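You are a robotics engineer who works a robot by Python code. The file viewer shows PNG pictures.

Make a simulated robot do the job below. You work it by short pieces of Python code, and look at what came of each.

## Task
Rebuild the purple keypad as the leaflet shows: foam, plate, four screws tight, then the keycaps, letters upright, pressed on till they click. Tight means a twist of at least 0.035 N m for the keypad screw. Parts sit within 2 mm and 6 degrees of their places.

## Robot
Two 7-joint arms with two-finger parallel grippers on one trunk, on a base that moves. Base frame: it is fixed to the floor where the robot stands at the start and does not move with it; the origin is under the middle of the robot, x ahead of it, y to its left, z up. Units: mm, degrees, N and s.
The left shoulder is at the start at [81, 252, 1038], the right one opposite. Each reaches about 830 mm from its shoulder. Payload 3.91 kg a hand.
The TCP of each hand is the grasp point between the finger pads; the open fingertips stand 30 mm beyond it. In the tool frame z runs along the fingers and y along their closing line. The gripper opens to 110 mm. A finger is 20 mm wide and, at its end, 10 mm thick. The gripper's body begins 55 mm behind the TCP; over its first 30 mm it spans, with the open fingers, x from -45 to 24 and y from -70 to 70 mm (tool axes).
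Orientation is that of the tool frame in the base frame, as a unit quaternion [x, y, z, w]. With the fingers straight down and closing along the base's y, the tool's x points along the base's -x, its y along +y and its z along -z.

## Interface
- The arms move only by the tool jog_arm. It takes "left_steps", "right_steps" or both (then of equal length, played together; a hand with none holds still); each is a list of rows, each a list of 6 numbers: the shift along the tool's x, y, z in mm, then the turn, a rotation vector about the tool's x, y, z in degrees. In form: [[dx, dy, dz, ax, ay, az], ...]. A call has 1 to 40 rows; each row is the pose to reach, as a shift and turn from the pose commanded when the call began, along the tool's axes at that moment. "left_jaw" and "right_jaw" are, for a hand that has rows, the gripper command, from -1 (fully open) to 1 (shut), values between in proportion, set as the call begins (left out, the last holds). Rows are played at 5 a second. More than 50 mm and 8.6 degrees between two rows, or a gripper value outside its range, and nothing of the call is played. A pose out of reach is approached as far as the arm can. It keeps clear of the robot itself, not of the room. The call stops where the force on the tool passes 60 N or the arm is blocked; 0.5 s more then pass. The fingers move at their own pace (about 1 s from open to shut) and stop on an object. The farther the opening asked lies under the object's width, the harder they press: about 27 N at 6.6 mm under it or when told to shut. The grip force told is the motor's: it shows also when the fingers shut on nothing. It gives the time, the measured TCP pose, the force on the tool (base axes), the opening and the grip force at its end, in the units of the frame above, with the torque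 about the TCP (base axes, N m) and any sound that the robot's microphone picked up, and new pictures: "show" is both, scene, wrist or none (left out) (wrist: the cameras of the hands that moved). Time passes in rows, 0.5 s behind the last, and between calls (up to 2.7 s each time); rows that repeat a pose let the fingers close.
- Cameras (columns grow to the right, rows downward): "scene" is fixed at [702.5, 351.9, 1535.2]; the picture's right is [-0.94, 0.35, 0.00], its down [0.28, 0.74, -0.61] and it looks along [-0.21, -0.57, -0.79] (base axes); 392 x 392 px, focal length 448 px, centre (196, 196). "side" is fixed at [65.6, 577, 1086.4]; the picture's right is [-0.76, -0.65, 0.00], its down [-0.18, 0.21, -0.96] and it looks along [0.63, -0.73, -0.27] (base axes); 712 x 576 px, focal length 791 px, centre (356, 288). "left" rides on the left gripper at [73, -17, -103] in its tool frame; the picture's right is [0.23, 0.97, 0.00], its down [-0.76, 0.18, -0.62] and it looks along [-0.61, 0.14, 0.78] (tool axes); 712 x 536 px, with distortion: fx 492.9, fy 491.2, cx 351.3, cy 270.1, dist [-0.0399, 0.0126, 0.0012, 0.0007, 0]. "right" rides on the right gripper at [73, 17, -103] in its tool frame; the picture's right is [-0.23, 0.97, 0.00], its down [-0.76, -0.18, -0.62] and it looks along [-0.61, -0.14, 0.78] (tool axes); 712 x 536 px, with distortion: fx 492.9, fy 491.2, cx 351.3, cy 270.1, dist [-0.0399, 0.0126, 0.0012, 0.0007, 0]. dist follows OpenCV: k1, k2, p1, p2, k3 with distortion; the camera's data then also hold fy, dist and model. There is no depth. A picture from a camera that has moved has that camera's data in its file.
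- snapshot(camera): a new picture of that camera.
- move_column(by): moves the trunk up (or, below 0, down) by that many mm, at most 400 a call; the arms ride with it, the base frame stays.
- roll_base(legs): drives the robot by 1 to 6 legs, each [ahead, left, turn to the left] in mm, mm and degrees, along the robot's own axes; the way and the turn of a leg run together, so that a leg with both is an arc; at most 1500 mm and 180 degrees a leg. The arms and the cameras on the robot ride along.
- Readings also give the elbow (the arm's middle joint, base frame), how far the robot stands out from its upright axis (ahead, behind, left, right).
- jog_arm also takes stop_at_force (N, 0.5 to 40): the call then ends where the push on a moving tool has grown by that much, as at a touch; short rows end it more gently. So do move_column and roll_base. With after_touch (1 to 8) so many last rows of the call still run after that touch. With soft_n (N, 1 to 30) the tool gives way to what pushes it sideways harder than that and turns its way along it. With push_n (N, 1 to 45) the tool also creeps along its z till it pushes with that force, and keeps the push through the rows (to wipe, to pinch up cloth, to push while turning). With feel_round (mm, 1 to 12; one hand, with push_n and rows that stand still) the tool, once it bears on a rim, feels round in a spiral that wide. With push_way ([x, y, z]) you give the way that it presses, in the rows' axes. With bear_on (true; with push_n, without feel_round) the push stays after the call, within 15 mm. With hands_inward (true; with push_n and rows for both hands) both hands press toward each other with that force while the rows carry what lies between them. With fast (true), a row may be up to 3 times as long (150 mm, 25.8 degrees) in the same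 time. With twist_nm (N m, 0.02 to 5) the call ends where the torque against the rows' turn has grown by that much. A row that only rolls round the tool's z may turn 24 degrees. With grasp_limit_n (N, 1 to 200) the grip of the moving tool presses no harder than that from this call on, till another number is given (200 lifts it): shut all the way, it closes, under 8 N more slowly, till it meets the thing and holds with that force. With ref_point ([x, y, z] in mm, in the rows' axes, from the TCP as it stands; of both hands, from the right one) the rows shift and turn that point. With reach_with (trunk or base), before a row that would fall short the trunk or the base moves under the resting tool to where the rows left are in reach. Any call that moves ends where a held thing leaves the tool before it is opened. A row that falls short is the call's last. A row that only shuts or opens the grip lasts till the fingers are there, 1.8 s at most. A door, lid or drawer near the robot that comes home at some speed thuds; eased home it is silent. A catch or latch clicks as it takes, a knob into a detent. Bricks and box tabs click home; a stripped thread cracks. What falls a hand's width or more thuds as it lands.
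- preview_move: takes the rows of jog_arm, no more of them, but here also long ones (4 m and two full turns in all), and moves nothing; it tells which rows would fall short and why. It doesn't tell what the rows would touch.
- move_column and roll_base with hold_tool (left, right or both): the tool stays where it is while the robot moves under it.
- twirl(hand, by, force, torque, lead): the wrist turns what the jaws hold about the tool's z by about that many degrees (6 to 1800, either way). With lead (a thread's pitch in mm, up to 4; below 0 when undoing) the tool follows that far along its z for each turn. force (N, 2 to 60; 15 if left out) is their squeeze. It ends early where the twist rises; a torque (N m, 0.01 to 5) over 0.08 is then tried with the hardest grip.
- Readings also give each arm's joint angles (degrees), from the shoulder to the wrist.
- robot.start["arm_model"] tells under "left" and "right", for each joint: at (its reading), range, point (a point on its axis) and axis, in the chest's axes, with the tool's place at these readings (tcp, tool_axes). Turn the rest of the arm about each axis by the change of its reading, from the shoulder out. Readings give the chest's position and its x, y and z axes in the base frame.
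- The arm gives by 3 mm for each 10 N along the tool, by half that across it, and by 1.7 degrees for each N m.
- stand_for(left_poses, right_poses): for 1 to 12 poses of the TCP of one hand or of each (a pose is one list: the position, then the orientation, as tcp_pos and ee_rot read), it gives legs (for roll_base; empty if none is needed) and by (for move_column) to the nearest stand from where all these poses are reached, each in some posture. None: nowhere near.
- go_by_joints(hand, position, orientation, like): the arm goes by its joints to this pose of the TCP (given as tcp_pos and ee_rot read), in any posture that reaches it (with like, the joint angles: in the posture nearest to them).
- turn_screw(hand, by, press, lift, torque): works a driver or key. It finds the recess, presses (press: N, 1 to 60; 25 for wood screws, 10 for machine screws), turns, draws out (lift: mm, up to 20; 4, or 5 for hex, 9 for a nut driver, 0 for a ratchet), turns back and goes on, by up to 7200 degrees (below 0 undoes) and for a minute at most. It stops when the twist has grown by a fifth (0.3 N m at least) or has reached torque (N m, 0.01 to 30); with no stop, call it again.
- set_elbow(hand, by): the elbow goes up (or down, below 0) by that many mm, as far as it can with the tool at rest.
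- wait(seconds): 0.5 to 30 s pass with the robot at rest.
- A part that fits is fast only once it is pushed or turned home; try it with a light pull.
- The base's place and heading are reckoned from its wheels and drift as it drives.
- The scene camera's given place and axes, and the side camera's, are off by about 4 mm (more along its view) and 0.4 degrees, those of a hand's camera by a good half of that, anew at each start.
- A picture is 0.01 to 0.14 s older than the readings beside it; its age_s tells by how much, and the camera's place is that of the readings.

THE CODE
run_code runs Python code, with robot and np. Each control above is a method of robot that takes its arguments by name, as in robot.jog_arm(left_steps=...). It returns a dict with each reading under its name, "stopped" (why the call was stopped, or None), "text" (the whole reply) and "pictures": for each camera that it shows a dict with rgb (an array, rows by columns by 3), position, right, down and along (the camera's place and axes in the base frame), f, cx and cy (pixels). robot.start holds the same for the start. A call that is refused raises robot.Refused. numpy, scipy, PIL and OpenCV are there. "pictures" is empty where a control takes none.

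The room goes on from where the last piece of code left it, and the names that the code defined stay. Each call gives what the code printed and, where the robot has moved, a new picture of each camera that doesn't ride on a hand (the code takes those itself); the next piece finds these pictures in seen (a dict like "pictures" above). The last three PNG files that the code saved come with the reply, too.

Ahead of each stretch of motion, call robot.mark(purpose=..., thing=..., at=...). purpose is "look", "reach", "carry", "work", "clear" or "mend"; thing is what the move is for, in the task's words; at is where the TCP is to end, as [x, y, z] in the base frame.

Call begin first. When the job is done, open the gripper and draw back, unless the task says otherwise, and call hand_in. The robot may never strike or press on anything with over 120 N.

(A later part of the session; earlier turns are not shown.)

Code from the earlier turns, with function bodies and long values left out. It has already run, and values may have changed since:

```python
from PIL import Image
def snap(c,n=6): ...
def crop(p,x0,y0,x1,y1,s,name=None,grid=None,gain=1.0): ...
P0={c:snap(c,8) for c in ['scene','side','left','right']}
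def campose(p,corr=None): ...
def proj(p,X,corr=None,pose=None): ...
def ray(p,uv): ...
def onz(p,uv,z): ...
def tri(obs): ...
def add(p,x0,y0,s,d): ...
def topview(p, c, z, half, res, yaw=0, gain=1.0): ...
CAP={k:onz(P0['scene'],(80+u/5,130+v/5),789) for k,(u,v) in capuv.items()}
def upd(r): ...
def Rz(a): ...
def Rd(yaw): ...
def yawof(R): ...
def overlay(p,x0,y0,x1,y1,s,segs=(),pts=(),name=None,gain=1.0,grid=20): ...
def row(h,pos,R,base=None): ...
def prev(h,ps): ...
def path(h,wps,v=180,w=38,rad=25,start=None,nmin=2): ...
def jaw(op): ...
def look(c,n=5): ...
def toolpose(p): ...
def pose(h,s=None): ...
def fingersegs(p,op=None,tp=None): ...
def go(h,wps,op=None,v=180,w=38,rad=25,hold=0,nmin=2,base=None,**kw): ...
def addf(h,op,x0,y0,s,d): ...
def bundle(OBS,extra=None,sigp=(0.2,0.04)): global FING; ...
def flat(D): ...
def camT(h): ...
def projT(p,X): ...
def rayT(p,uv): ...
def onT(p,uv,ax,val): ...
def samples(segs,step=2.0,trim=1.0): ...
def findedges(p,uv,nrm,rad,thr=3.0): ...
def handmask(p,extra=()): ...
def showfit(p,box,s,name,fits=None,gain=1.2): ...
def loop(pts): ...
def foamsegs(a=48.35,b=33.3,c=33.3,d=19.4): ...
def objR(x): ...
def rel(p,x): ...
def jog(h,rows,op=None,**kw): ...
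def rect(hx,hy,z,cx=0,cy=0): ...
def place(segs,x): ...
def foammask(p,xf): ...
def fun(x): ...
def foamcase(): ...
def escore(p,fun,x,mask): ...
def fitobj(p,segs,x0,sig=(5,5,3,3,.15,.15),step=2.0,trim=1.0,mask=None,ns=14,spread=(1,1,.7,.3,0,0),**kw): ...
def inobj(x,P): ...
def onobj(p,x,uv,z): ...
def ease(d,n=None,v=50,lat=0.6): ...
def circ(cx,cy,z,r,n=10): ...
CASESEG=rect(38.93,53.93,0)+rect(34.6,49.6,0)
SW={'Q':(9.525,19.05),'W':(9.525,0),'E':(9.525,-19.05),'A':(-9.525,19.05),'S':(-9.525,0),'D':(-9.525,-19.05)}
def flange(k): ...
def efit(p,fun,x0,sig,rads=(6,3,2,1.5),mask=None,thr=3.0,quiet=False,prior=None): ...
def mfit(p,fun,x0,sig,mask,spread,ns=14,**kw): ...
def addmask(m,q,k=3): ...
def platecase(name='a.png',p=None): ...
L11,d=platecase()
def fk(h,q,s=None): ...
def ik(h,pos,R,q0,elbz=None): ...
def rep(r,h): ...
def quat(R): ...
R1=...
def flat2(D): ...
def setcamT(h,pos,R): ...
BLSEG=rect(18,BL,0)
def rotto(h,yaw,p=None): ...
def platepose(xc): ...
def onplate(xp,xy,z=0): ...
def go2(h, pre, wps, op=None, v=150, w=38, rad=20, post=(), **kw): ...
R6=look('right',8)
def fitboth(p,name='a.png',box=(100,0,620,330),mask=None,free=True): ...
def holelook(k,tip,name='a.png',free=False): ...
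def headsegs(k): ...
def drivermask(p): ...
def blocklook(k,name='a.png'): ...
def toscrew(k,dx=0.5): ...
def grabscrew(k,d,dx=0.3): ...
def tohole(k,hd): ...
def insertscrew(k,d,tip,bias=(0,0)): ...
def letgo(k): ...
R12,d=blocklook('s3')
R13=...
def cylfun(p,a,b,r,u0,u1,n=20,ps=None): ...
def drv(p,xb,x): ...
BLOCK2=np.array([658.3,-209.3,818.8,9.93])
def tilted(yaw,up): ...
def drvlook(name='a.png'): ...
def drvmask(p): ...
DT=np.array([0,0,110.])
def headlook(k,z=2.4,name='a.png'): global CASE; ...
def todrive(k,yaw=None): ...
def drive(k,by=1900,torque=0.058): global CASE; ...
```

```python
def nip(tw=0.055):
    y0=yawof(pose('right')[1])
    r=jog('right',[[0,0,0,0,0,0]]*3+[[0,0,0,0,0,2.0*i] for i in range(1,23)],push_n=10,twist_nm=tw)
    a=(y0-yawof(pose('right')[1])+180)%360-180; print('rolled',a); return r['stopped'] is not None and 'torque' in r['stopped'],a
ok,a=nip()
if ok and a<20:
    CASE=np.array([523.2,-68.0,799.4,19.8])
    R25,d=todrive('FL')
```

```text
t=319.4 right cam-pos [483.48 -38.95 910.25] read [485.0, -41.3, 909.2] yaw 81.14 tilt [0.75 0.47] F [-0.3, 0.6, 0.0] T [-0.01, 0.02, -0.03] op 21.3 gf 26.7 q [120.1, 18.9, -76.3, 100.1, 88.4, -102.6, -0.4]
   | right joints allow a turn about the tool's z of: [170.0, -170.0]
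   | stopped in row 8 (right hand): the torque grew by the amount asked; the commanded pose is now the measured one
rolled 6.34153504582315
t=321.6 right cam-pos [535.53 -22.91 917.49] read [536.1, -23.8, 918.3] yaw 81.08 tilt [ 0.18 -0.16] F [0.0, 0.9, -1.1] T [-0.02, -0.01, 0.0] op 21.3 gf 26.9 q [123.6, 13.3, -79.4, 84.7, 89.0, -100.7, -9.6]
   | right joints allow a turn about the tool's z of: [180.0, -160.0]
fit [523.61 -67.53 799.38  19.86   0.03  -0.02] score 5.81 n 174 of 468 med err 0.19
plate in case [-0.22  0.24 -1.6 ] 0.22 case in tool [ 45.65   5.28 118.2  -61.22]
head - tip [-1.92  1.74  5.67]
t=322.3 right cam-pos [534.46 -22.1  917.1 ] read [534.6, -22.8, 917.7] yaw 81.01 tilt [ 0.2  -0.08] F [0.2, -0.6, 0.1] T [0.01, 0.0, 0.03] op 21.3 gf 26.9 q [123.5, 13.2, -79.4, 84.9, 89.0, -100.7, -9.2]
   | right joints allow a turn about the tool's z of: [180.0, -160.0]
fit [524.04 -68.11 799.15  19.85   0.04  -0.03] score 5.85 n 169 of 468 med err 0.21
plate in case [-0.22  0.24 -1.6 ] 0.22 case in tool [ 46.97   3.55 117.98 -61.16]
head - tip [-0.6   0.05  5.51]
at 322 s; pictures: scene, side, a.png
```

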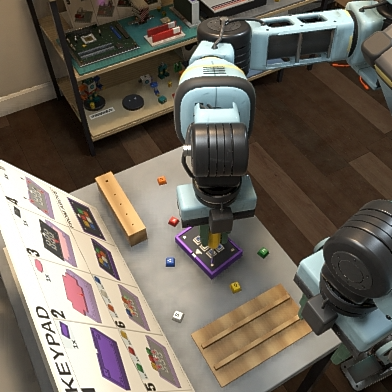

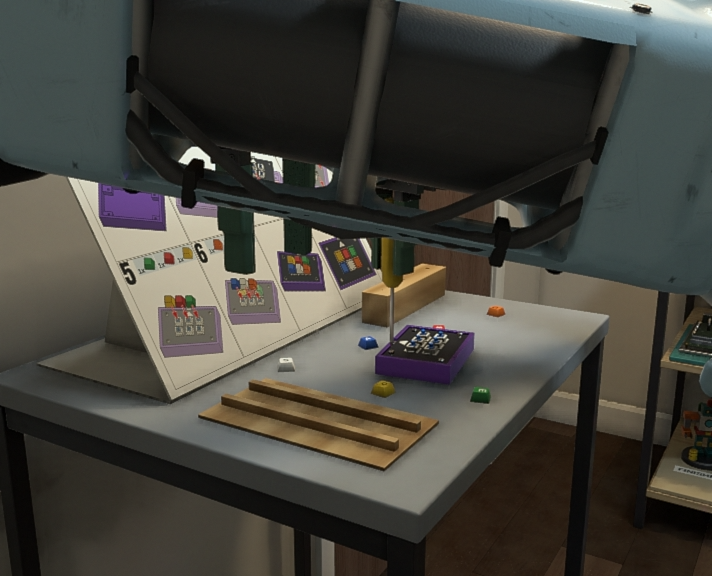

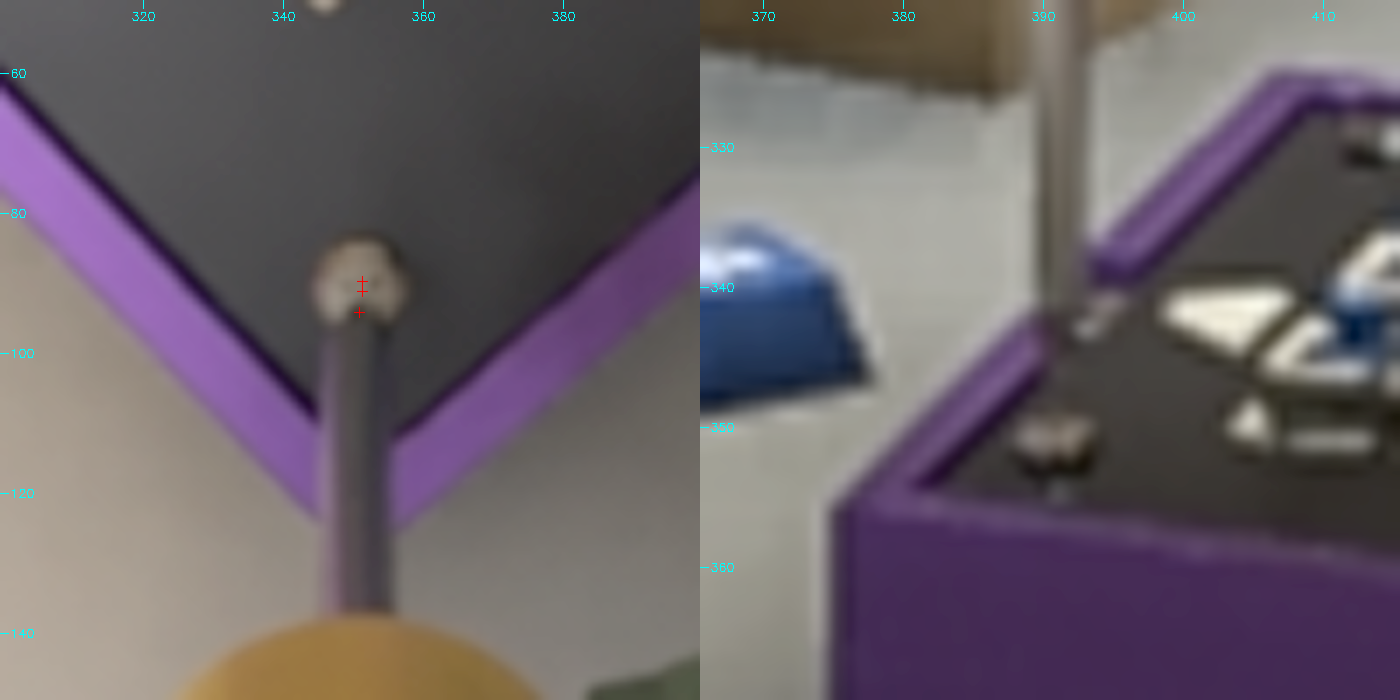

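```python
def drivehome(k):
    for i in range(3):
        r,p,d=drive(k)
        if r['stopped'] or np.hypot(*d[:2])>1.5 or not 3<d[2]<11: break
    return r,p,d
r,p,d=drivehome('FL')
```

```text
t=384.3 right cam-pos [533.92 -22.49 914.93] read [534.5, -22.9, 916.1] yaw -55.82 tilt [ 0.37 -0.53] F [0.2, -0.2, 0.4] T [0.0, 0.02, -0.02] op 21.3 gf 26.9 q [115.0, 11.1, -69.4, 84.8, 79.7, -108.4, 126.5]
   | turned: 1020.0
fit [523.98 -69.72 799.41  20.24  -0.01   0.  ] score 6.22 n 256 of 468 med err 0.22
plate in case [-0.22  0.24 -1.6 ] 0.22 case in tool [-32.18 -34.77 115.88  76.06]
head - tip [0.38 0.1  5.03]
t=410.9 right cam-pos [533.33 -20.07 908.67] read [533.2, -21.4, 910.0] yaw 1.76 tilt [ 0.36 -0.4 ] F [-0.1, -0.3, 0.2] T [-0.06, 0.01, -0.01] op 21.3 gf 26.9 q [118.2, 12.1, -73.9, 85.1, 83.2, -104.8, 69.7]
   | turned: 487.0
   | stopped: the twist has grown
fit [523.5  -67.59 799.28  20.14  -0.18  -0.07] score 7.26 n 331 of 468 med err 0.21
plate in case [-0.22  0.24 -1.6 ] 0.22 case in tool [ 11.95 -46.41 109.66  18.38]
head - tip [-0.12 -0.25 -1.01]
at 411 s; pictures: scene, side, b.png
```

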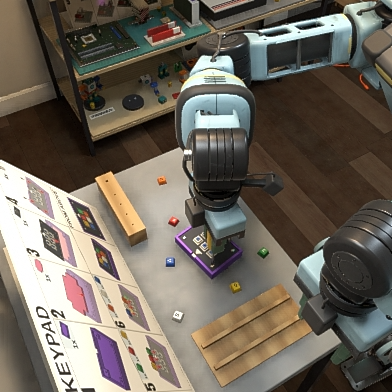

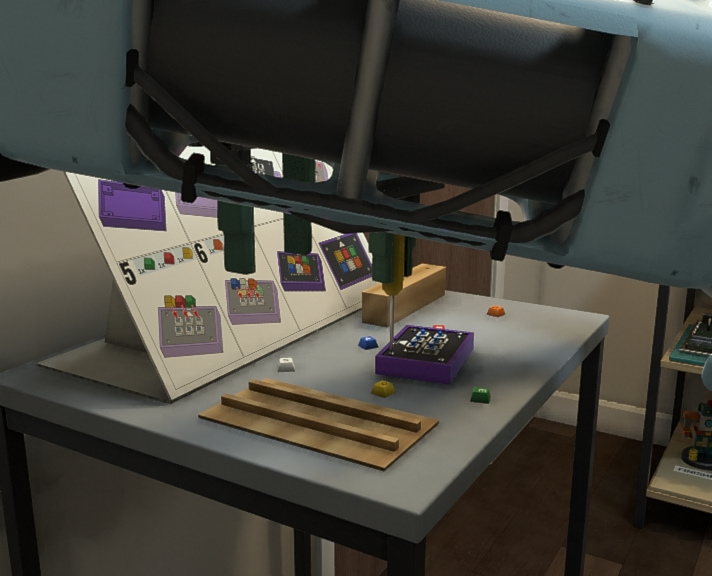

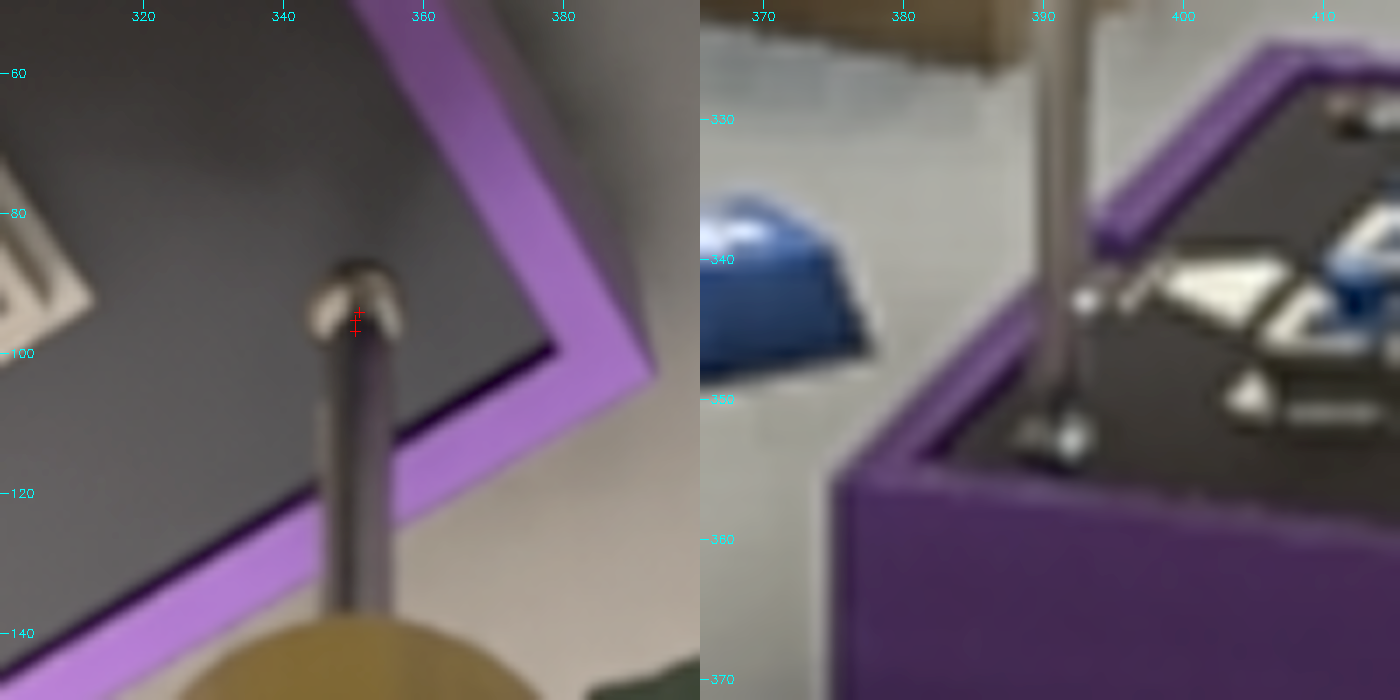

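```python
ok,a=nip()
if ok and a<20:
    CASE=np.array([523.4,-68.3,799.4,20.15])
    R26,d=todrive('NR',yaw=40)
    if np.hypot(*d[:2])<1.4 and 3.5<d[2]<9: r,p,d=drivehome('NR')
```

```text
t=412.9 right cam-pos [534.15 -21.29 908.27] read [533.0, -21.7, 910.0] yaw -4.67 tilt [ 0.55 -0.23] F [-0.1, -0.8, -0.4] T [0.01, 0.0, 0.03] op 21.3 gf 27.2 q [117.8, 12.1, -73.3, 85.3, 82.7, -105.1, 76.2]
   | right joints allow a turn about the tool's z of: [90.0, -240.0]
   | stopped in row 8 (right hand): the torque grew by the amount asked; the commanded pose is now the measured one
rolled 6.427475219799646
t=415.8 right cam-pos [ 512.7  -115.3   919.41] read [512.7, -116.4, 919.8] yaw 39.84 tilt [-0.24 -0.01] F [0.0, 0.1, -0.7] T [0.01, -0.02, -0.02] op 21.3 gf 27.0 q [123.6, 29.6, -80.5, 99.7, 92.3, -99.7, 30.7]
   | right joints allow a turn about the tool's z of: [140.0, -200.0]
fit [525.23 -67.95 800.13  20.23   0.06  -0.18] score 7.45 n 308 of 468 med err 0.21
plate in case [-0.22  0.24 -1.6 ] 0.22 case in tool [-40.36  28.03 119.22 -19.62]
head - tip [-2.42 -0.91  7.  ]
t=416.7 right cam-pos [ 514.53 -113.03  917.25] read [514.7, -114.5, 918.0] yaw 39.81 tilt [-0.18 -0.06] F [0.5, 0.3, -1.0] T [-0.02, -0.02, 0.01] op 21.3 gf 26.7 q [123.4, 29.3, -80.6, 99.0, 92.0, -99.6, 30.4]
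   | right joints allow a turn about the tool's z of: [140.0, -200.0]
fit [524.71 -66.71 799.37  20.28   0.05  -0.17] score 7.46 n 313 of 468 med err 0.23
plate in case [-0.22  0.24 -1.6 ] 0.22 case in tool [-37.83  28.92 117.81 -19.53]
head - tip [ 0.06 -0.09  5.6 ]
t=474.0 right cam-pos [ 514.67 -115.76  915.08] read [514.8, -116.1, 916.9] yaw -59.22 tilt [-0.1  -0.41] F [0.0, 0.1, -1.1] T [0.01, 0.02, 0.01] op 21.6 gf 27.1 q [116.2, 27.6, -70.6, 99.2, 86.3, -107.3, 129.3]
   | turned: 828.0
fit [524.45 -69.65 798.62  20.94   0.02   0.02] score 7.71 n 205 of 468 med err 0.30
plate in case [-0.22  0.24 -1.6 ] 0.22 case in tool [ 35.22  32.6  116.1   80.16]
head - tip [0.25 0.14 5.96]
t=509.9 right cam-pos [ 513.9  -115.51  908.59] read [513.4, -115.5, 910.4] yaw -1.77 tilt [0.09 0.35] F [-1.0, 0.4, -0.2] T [0.03, 0.08, 0.04] op 21.6 gf 26.7 q [117.8, 28.8, -73.5, 99.9, 87.5, -104.2, 72.0]
   | turned: 670.0
   | stopped: the twist has grown
fit [523.91 -68.39 799.14  20.91  -0.01  -0.01] score 7.14 n 252 of 468 med err 0.17
plate in case [-0.22  0.24 -1.6 ] 0.22 case in tool [ -8.41  46.73 109.75  22.68]
head - tip [ 0.16 -0.2  -1.06]
at 510 s; pictures: scene, side, a.png, b.png
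```

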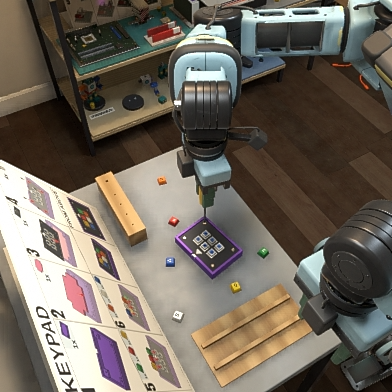

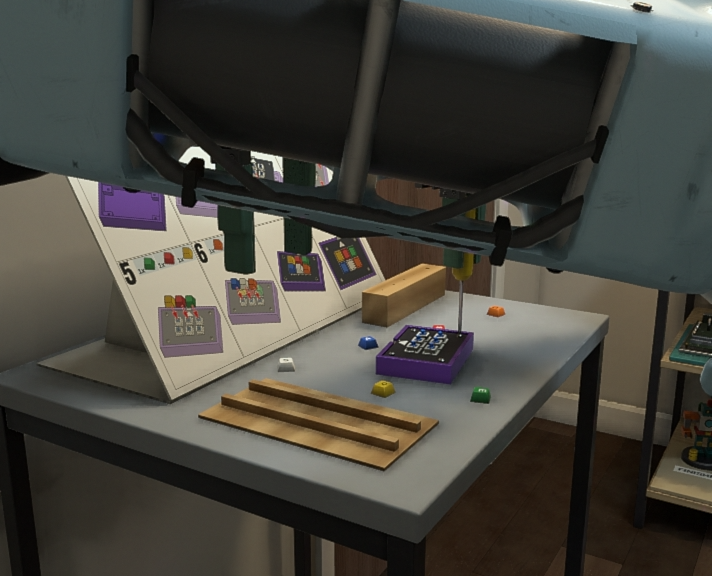

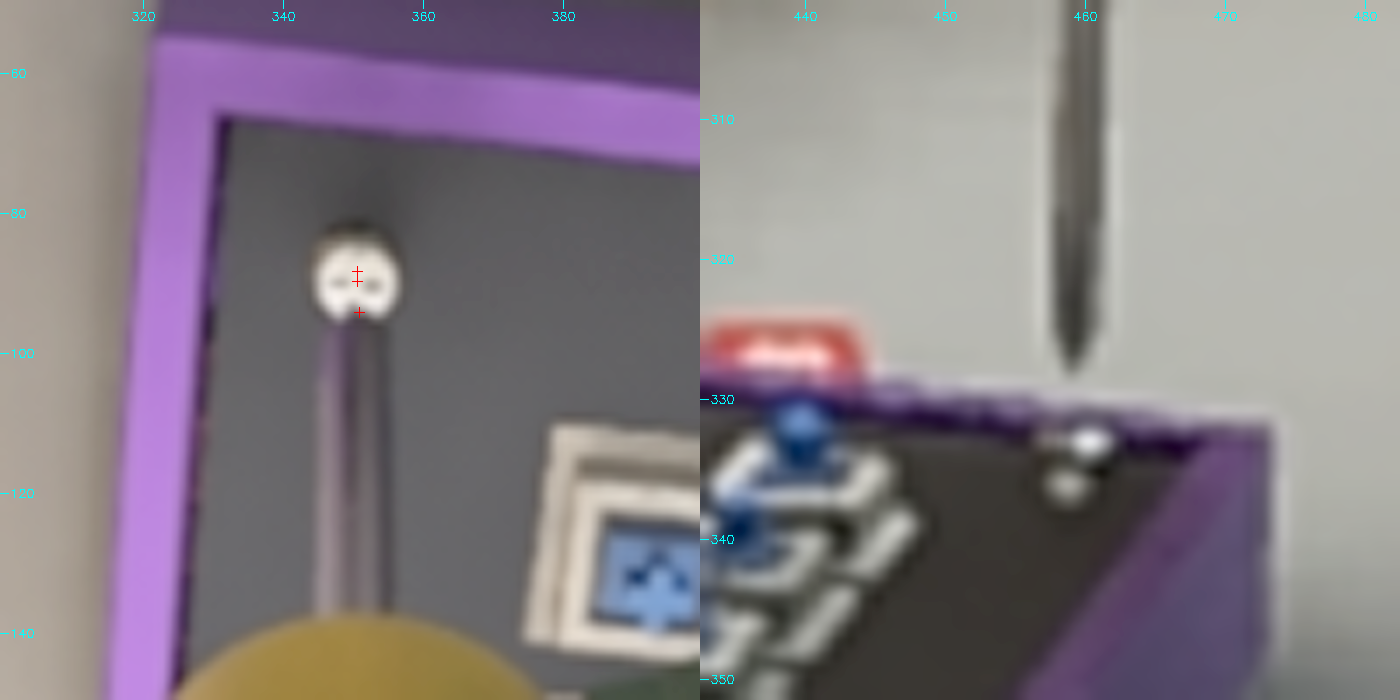

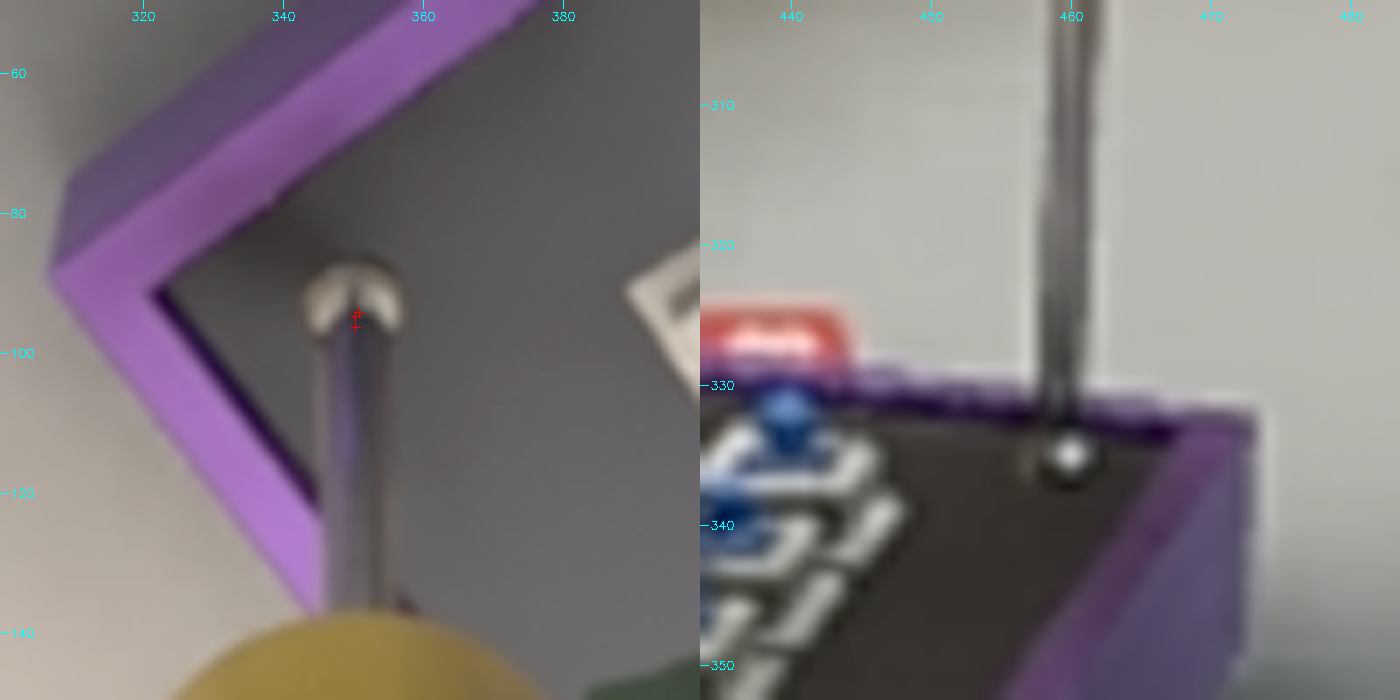

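```python
ok,a=nip()
def slotlook(name='a.png'):
    p=look('right',6); t,R=toolpose(p); xb=fitobj(p,BLSEG,BLOCK2,thr=2,sig=(3,3,1.5,1,.15,.15),mask=drvmask(p),ns=6)
    q=onplate(xb,(0,-62.5),0); d=R.T@(q-t)-DT; print('hole - tip',d)
    overlay(p,300,50,400,150,8,place(rect(2.5,2.5,0,0,-62.5),xb),[t+R@DT],name=name); return p,d
if ok and a<20:
    t,R=pose('right'); Hd=onplate(BLOCK2,(0,-62.5),0)
    robot.mark(purpose='carry',thing='screwdriver',at=[Hd[0],Hd[1],895])
    go2('right',[2,7],[(t[0],t[1],950,yawof(R)+12),(Hd[0],Hd[1],958,100),(Hd[0],Hd[1],938,100)],v=130,w=40,rad=14,post=[1.5])
    R27,d=slotlook()
```

```text
t=511.8 right cam-pos [ 514.43 -116.04  909.01] read [513.2, -115.5, 910.4] yaw -6.54 tilt [0.36 0.31] F [-1.1, 1.3, 0.2] T [0.05, 0.16, -0.03] op 21.6 gf 26.7 q [117.5, 28.8, -73.1, 100.1, 87.2, -104.4, 76.8]
   | right joints allow a turn about the tool's z of: [90.0, -240.0]
   | stopped in row 7 (right hand): the torque grew by the amount asked; the commanded pose is now the measured one
rolled 4.76956000483284
t=516.1 right cam-pos [ 667.36 -270.99  936.67] read [668.8, -272.1, 938.1] yaw 99.99 tilt [ 0.1  -0.18] F [0.3, 0.0, 0.0] T [0.0, 0.02, 0.0] op 21.6 gf 27.2 q [127.5, 28.1, -81.8, 55.1, 87.1, -100.6, -72.8]
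   | right joints allow a turn about the tool's z of: [240.0, -100.0]
fit [ 658.3  -208.61  817.8     9.81    0.01    0.  ] score 7.73 n 61 of 200 med err 0.05
hole - tip [-0.91 -1.56  8.88]
at 516 s; pictures: scene, side, a.png
```

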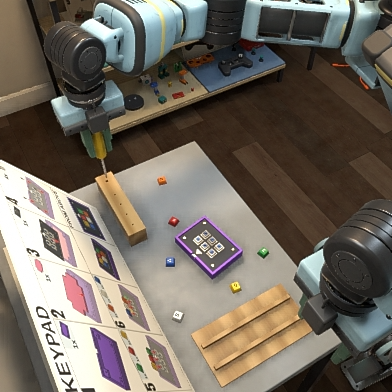

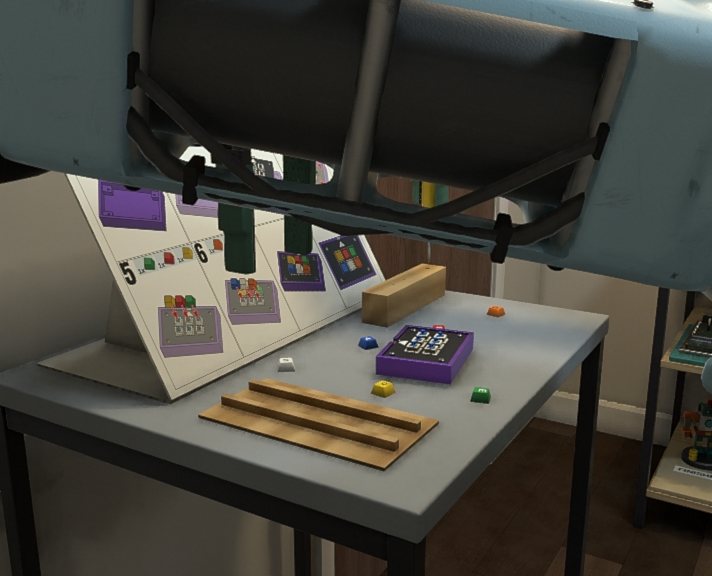

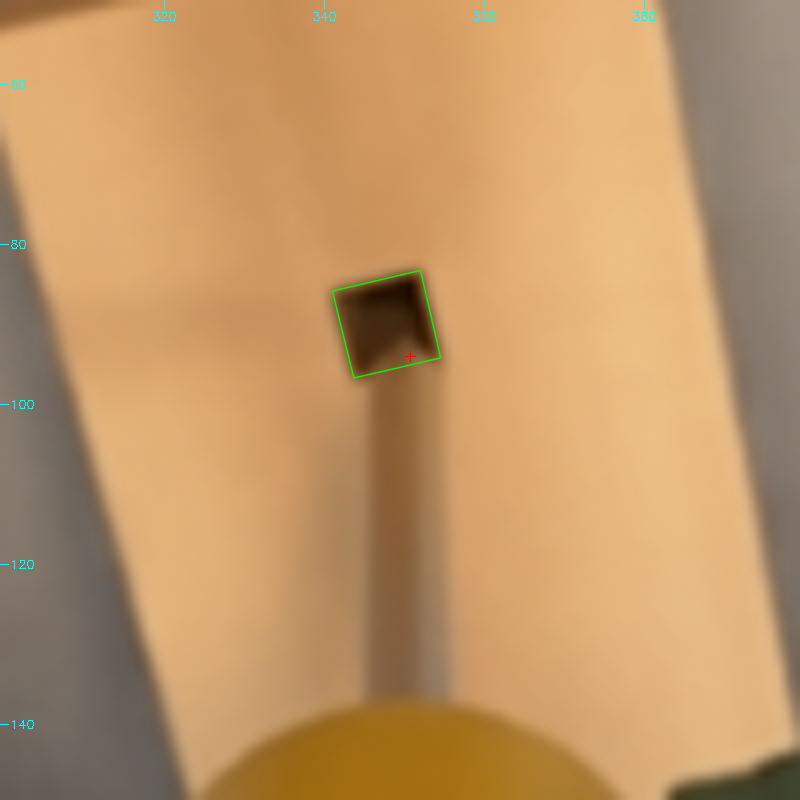

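```python
DT=np.array([.2,-.15,110])
r=jog('right',ease([-.85,-1.1,7.5,0,0,0],n=4))
R28,d=slotlook('b.png')
if np.hypot(*d[:2])<1.6:
    l=d[:2]*.65; z0=d[2]
    r=jog('right',[[*(l/2),.3,0,0,0]]+[[*l,z0+z,0,0,0] for z in (0,1.5,3,5,8,12,17,22,26,29,31,32.3,33.3)],stop_at_force=4)
    R29,d=slotlook()
```

```text
t=517.1 right cam-pos [ 669.58 -270.53  929.14] read [670.2, -270.2, 930.0] yaw 99.96 tilt [ 0.09 -0.21] F [0.7, 0.0, -1.6] T [-0.01, -0.03, -0.02] op 21.6 gf 27.3 q [126.8, 28.0, -81.8, 55.3, 86.7, -99.9, -72.6]
   | right joints allow a turn about the tool's z of: [240.0, -100.0]
fit [ 659.6  -209.69  817.69    9.9     0.02    0.  ] score 7.63 n 59 of 200 med err 0.06
hole - tip [ 0.23 -0.37  1.47]
t=520.3 right cam-pos [ 667.59 -271.49  894.6 ] read [668.8, -271.3, 895.3] yaw 99.98 tilt [-0.06 -0.07] F [-0.5, 0.2, -1.3] T [-0.04, 0.0, -0.03] op 21.6 gf 27.2 q [124.5, 28.9, -84.1, 56.8, 87.1, -96.0, -71.9]
   | right joints allow a turn about the tool's z of: [240.0, -100.0]
fit [ 657.43 -210.56  817.97    9.86    0.01    0.  ] score 6.55 n 48 of 200 med err 0.08
hole - tip [  0.45  -0.37 -33.35]
at 520 s; pictures: scene, side, b.png, a.png
```

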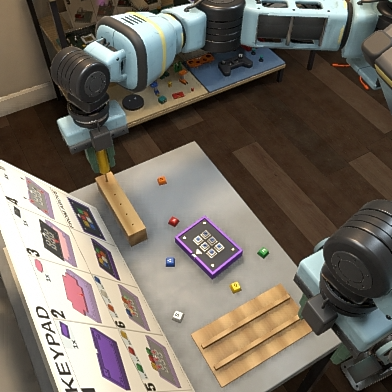

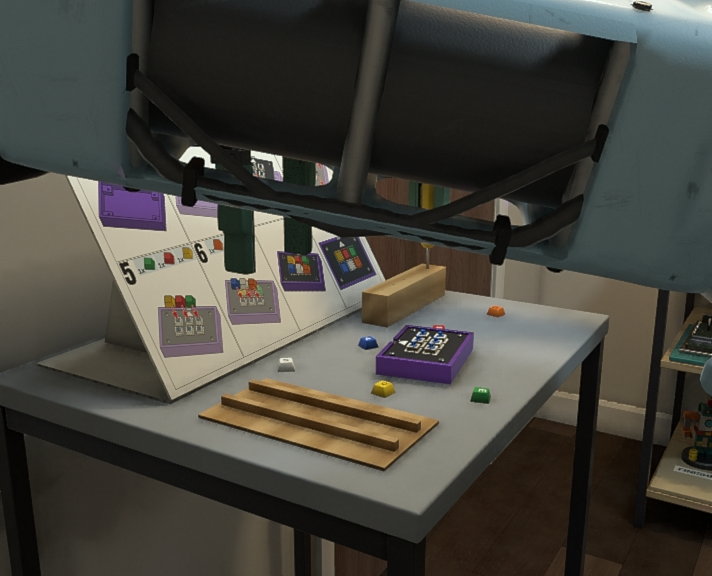

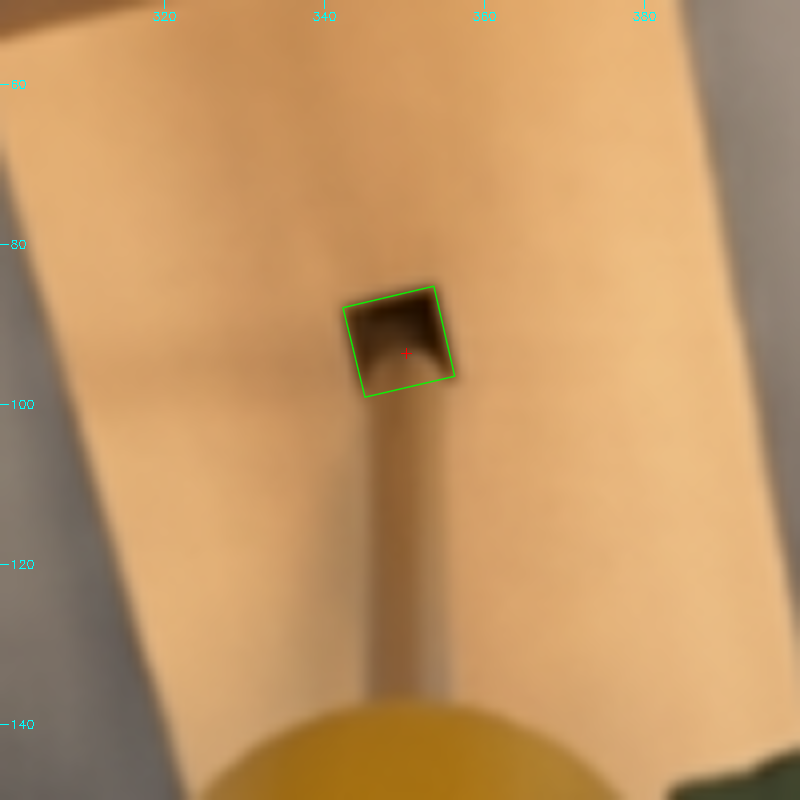

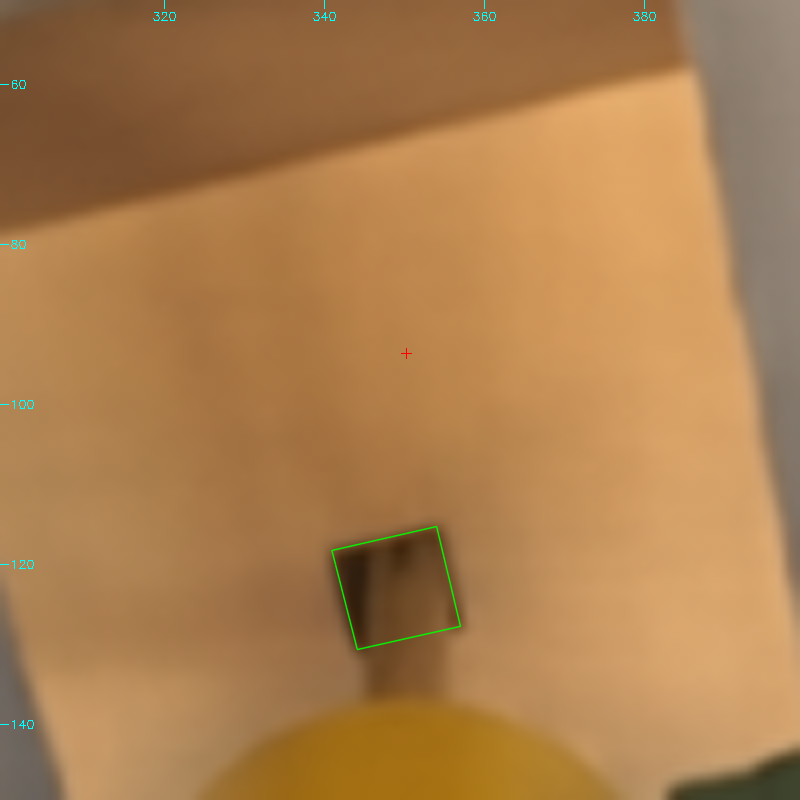

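```python
robot.mark(purpose='clear',thing='screwdriver',at=[669,-271,985])
r=jog('right',[[0]*6],op=42)
CASE=np.array([523.9,-68.4,799.4,20.9])
def capsegs(p,x,b,t,h,inner=True):
    cam=inobj(np.r_[x,0,0][:6],campose(p)[0]); sg=[(1,1),(-1,1),(-1,-1),(1,-1)]
    B=[np.array([u*b,v*b,0.]) for u,v in sg]; T=[np.array([u*t,v*t,h]) for u,v in sg]
    vis=[np.cross(B[(i+1)%4]-B[i],T[i]-B[i])@(cam-B[i])>0 for i in range(4)]; S=[]
    for i in range(4):
        j=(i+1)%4
        if inner or not vis[i]: S.append((T[i],T[j]))
        if vis[i]: S.append((B[i],B[j]))
        if vis[i]!=vis[i-1]: S.append((B[i],T[i]))
    return S
def capshape(p,x0,zt,mask=None,s0=(9,6.3,9.5)):
    X,D=samples(capsegs(p,np.r_[x0[:2],zt,x0[2]],*s0),0.8,1.0); u=X[:,2]/s0[2]; w=s0[0]+(s0[1]-s0[0])*u; ps=campose(p)
    def fun(x):
        k=(x[3]+(x[4]-x[3])*u)/w; Y=np.c_[X[:,0]*k,X[:,1]*k,u*x[5]]; R=Rz(x[2]); W=Y@R.T+[x[0],x[1],zt]; return proj(p,W,pose=ps),proj(p,W+.1*D@R.T,pose=ps)
    return mfit(p,fun,np.r_[x0,s0],(4,4,8,1,1,2),handmask(p) if mask is None else mask,(1.2,1.2,3,0,0,0),12,thr=2)
CY=dict(Q=-88,W=128,E=-155,A=-18,S=-42,D=-2); ims=[]
for k,p,zt in [('Q',L11,781.8),('A',R6,780.5),('E',R13,779.8),('W',R12,779.6),('W',R1,779.8),('D',R1,779.8),('S',P0['left'],780.5),('Q',P0['side'],780.5)][:7]+[('E',P0['side'],780.5),('A',P0['side'],780.5)]:
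    print(k,end=' '); x=capshape(p,np.r_[CAP[k][:2]+[-1,0],CY[k]],zt); u,v=proj(p,np.r_[x[:2],zt+4]).astype(int); u=int(np.clip(u,45,660)); v=max(v,45)
    ims.append(showfit(p,(u-45,v-45,u+45,v+45),5,None))
Image.fromarray(np.vstack([np.hstack(ims[i:i+3]) for i in (0,3,6)])).save('a.png')
x13=fitobj(R13,CASESEG,[523.78,-67.53,799.79,18.56],thr=1.5,ns=2); xp13=platepose(x13)
for z in (9,9.5,10,10.5,11): print(z,[onobj(R13,xp13,(100+u/2.5,v/2.5),z)[:2] for u,v in [(193,179),(359,132),(264,342),(419,299)]])
overlay(R13,140,0,320,160,8,[],[onplate(xp13,SW[k],z) for k in 'QWAS' for z in (10,)],name='b.png')
```

```text
t=520.9 right cam-pos [ 667.6  -271.58  894.61] read [668.8, -271.3, 895.3] yaw 99.98 tilt [-0.05 -0.07] F [0.0, 0.2, 0.0] T [0.01, 0.02, -0.01] op 42.3 gf 0.1 q [124.5, 28.9, -84.1, 56.8, 87.1, -96.0, -71.9]
   | right_mean force: [-0.04, 0.01, -0.25]
   | right joints allow a turn about the tool's z of: [240.0, -100.0]
Q fit [507.78  24.06 -87.38   8.6    6.15  10.25] score 5.35 n 116 of 128 med err 0.14
A fit [599.68 -65.7  -19.07   8.75   6.35   9.36] score 6.14 n 139 of 150 med err 0.13
E fit [ 425.06  -22.44 -155.46   10.5     4.52    9.42] score 3.80 n 115 of 150 med err 0.12
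W fit [ 564.89 -152.55  128.67    8.63    6.21    9.2 ] score 6.14 n 145 of 150 med err 0.16
W fit [ 565.58 -151.36  128.89    8.66    6.31    9.43] score 6.69 n 150 of 150 med err 0.15
D fit [ 555.32 -261.65   -2.71    8.74    8.84    1.17] score 6.71 n 150 of 150 med err 0.19
S fit [626.8   41.15 -40.56   6.2    6.95   2.74] score 7.42 n 128 of 128 med err 0.19
E fit [ 427.97  -22.28 -154.85    8.82    5.92    9.73] score 7.69 n 150 of 150 med err 0.15
A fit [601.27 -64.93 -20.46   8.66   5.61   9.63] score 9.03 n 128 of 128 med err 0.11
fit [523.77 -67.53 799.82  18.55   0.03  -0.05] score 6.98 n 144 of 348 med err 0.21
9 [array([9.83, 0.07]), array([-9.19, -0.28]), array([ 9.87, 19.13]), array([-9.35, 18.4 ])]
9.5 [array([ 9.63, -0.04]), array([-9.33, -0.38]), array([ 9.66, 18.96]), array([-9.48, 18.23])]
10 [array([ 9.42, -0.14]), array([-9.46, -0.49]), array([ 9.46, 18.78]), array([-9.62, 18.05])]
10.5 [array([ 9.22, -0.25]), array([-9.6 , -0.59]), array([ 9.25, 18.61]), array([-9.75, 17.88])]
11 [array([ 9.01, -0.35]), array([-9.73, -0.69]), array([ 9.05, 18.43]), array([-9.89, 17.71])]
at 521 s; pictures: scene, side, a.png, b.png
```

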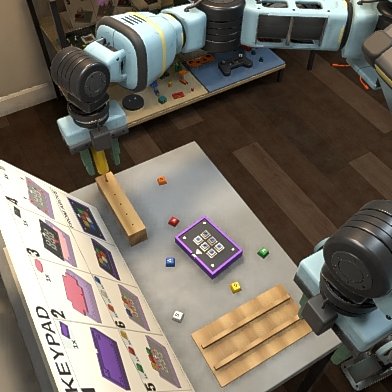

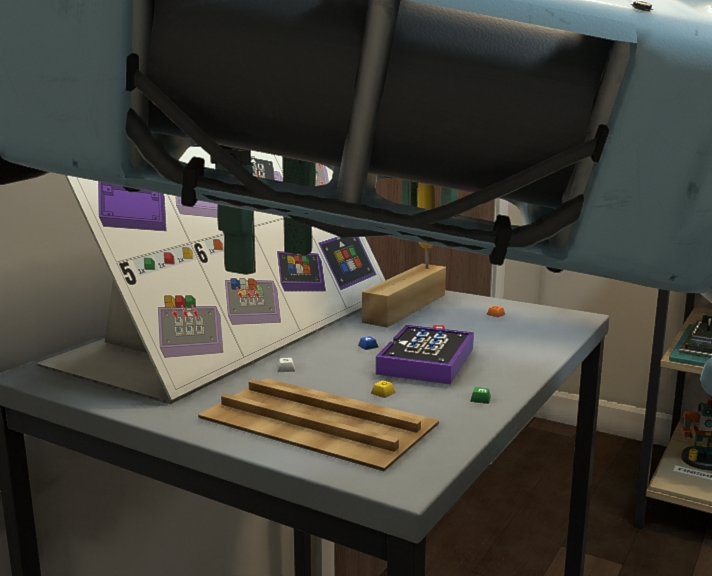

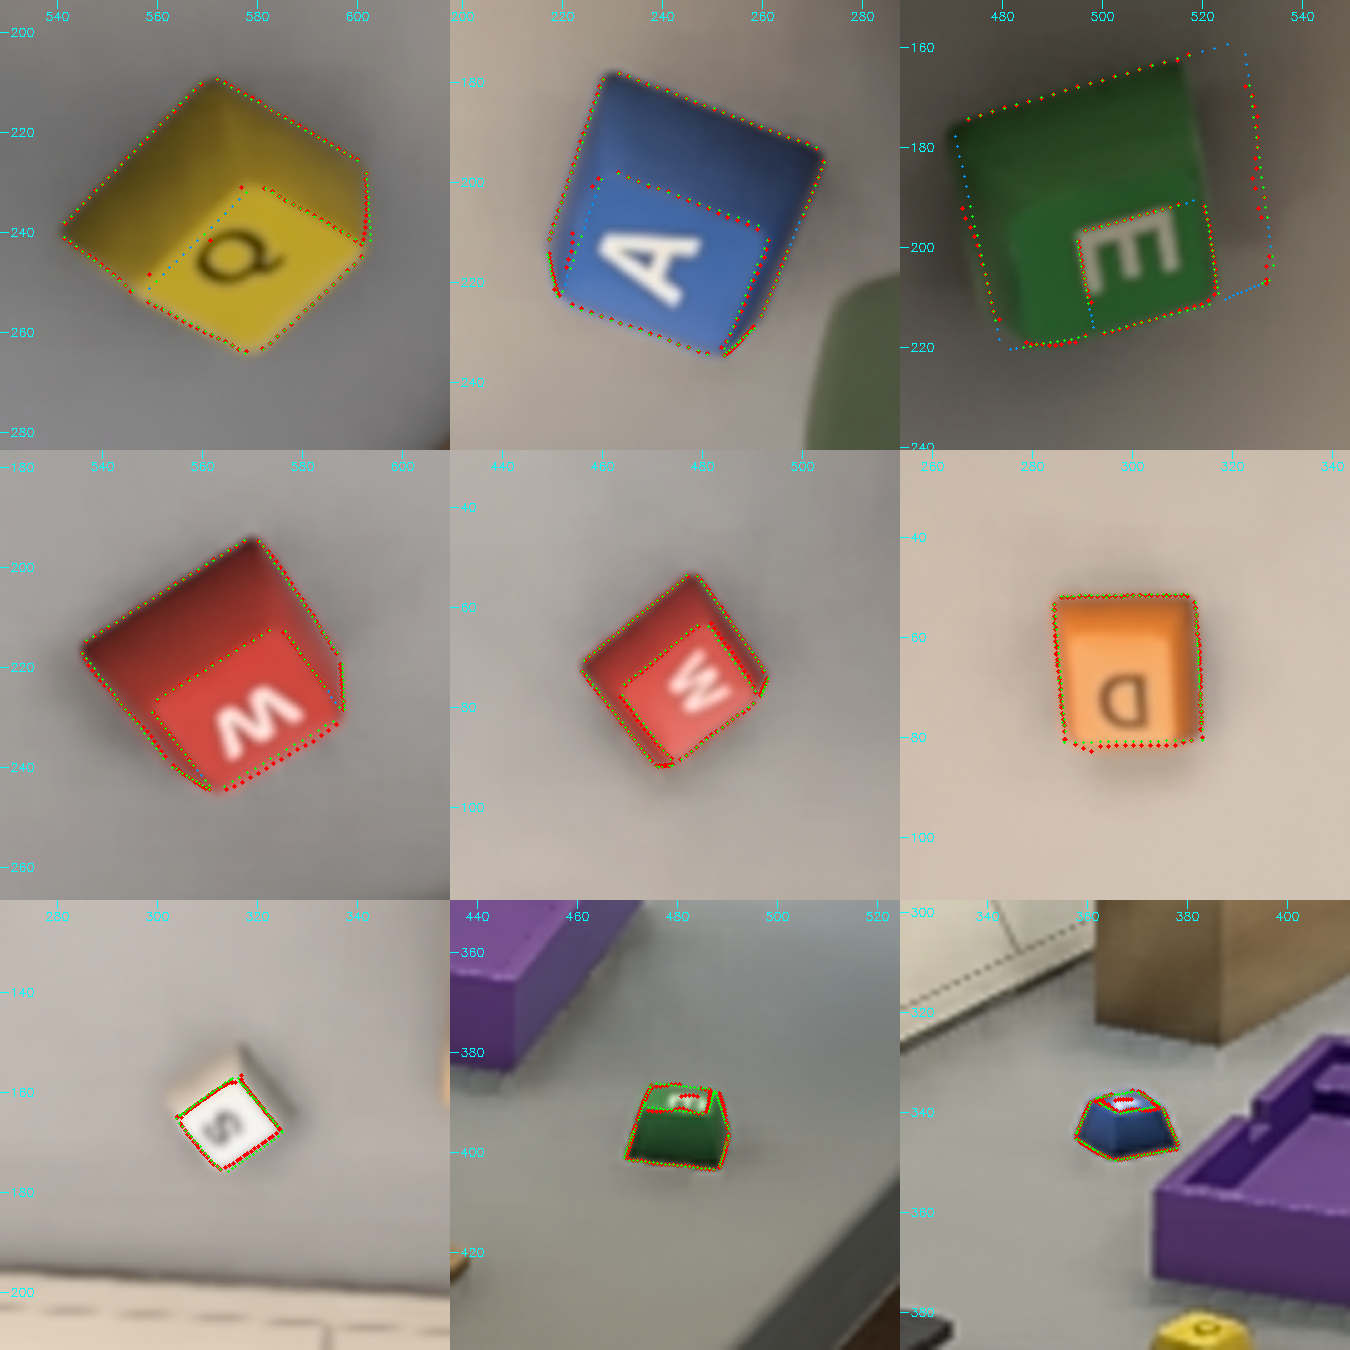

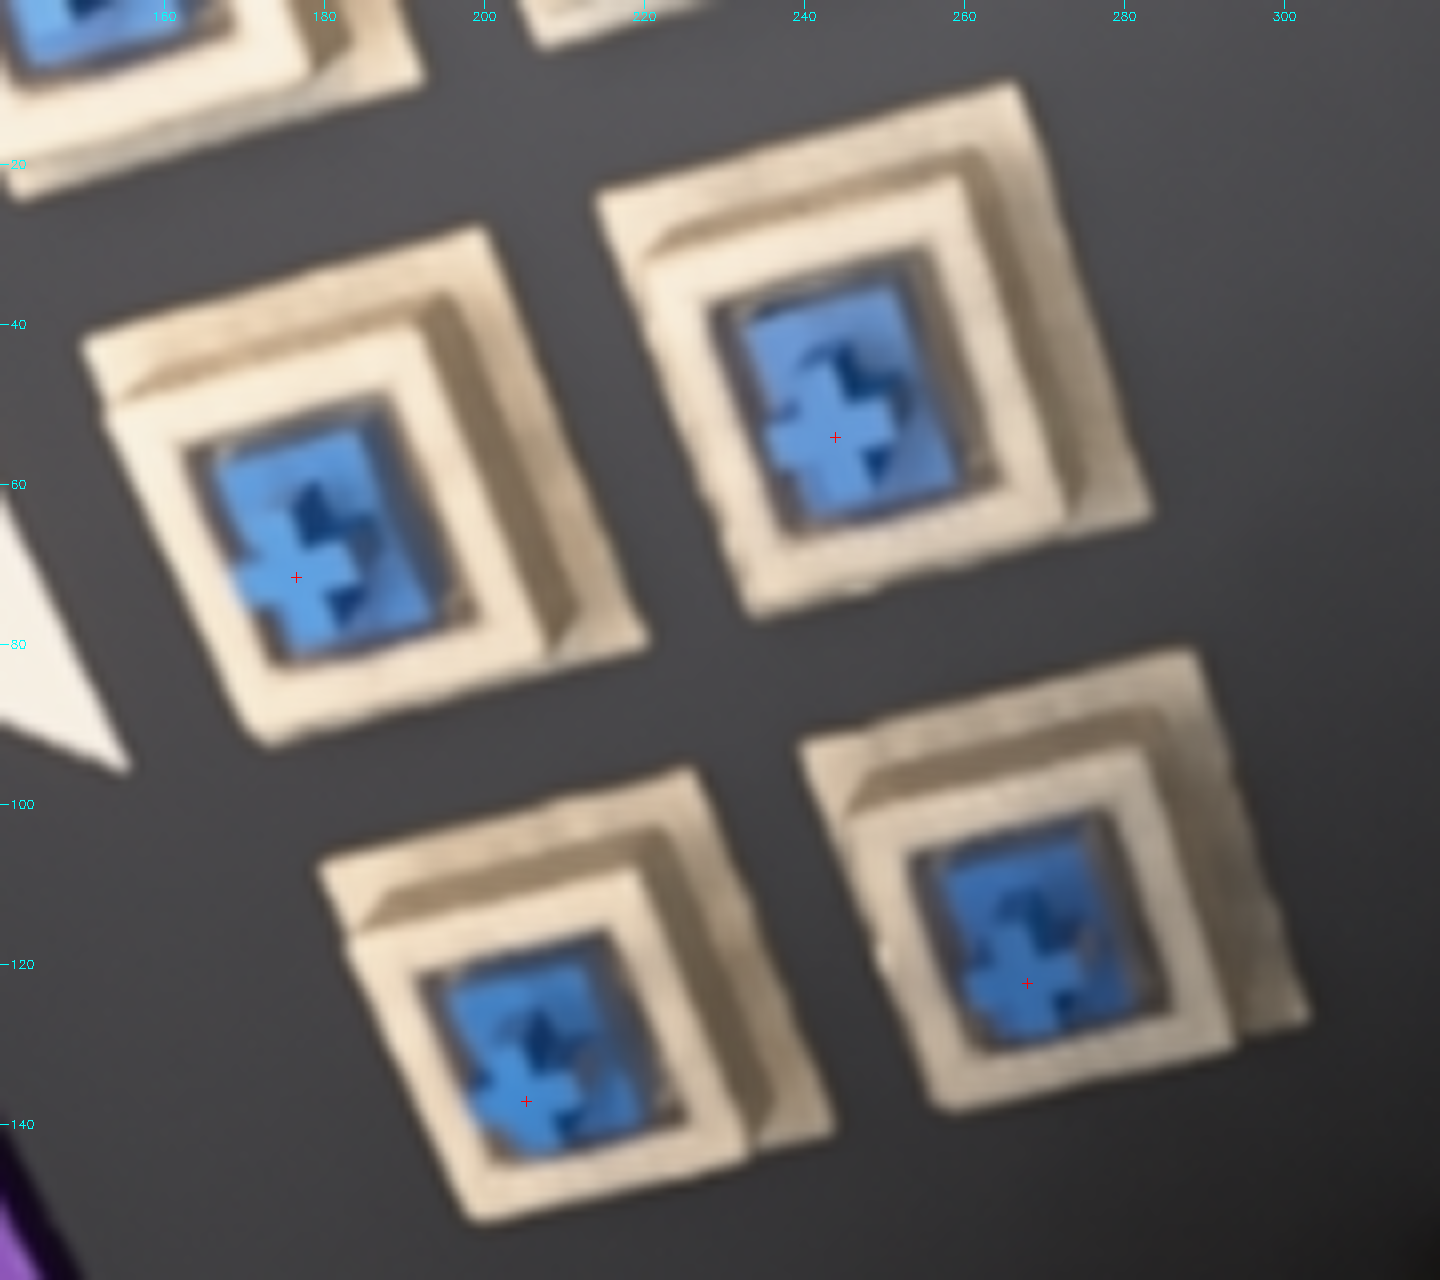

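```python
CS=(8.75,6.3,9.5); ZT=779.5
CAPP=dict(W=(565.3,-151.8,128.8),Q=(507.5,24.3,-87.4),E=(427.5,-22.3,-155.1),A=(600.3,-65.5,-19.3),D=(555.3,-261.6,-2.7),S=(623.5,41.5,-41))
def fitcap(p,x0,sig,mask=None,ns=12,spread=(1,1,.3,1.5,0,0),inner=True,**kw):
    x0=np.array(x0,float); return fitobj(p,capsegs(p,x0,*CS,inner=inner),x0,sig=sig,step=.8,mask=mask,ns=ns,spread=spread,thr=2,**kw)
def caplook(k,name='a.png',zt=None):
    p=look('right',6); t,R=toolpose(p); c=CAPP[k]
    x=fitcap(p,[c[0],c[1],ZT if zt is None else zt,c[2]],(3,3,.6,4,.15,.15)); d=rel(p,x); d[3]=(d[3]+45)%90-45; print('cap base in tool',d)
    showfit(p,(270,90,440,250),6,name); return p,d
c=CAPP['W']; t,R=pose('right')
robot.mark(purpose='reach',thing='red keycap W',at=[c[0],c[1],815])
b=pose('right'); wps=[(t[0],t[1],990,100),(c[0]+10,c[1]-10,985,122),(c[0],c[1],900,c[2]),(c[0],c[1],832,c[2])]
P_=path('right',wps,170,38,22); P_+=[(P_[-1][0]-[0,0,1.5],P_[-1][1])]; rows=[row('right',p,R_,b) for p,R_ in P_]
print(robot.preview_move(right_steps=rows)['text'])
r=jog('right',rows)
R30,d=caplook('W')
crop(R30,0,0,712,400,1.6,'b.png')
```

```text
every row is in reach
t=524.2 right cam-pos [ 565.82 -150.51  829.78] read [567.1, -150.2, 830.6] yaw 128.92 tilt [ 0.31 -0.21] F [0.5, -0.1, -0.5] T [0.0, 0.02, 0.0] op 42.3 gf 0.1 q [119.8, 30.8, -89.2, 89.4, 86.7, -89.0, -70.0]
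   | right joints allow a turn about the tool's z of: [240.0, -100.0]
fit [ 564.6  -152.98  779.41  126.47    0.     -0.  ] score 1.01 n 16 of 147 med err 1.13
cap base in tool [ 0.91  2.52 50.47 -2.46]
at 524 s; pictures: scene, side, a.png, b.png
```

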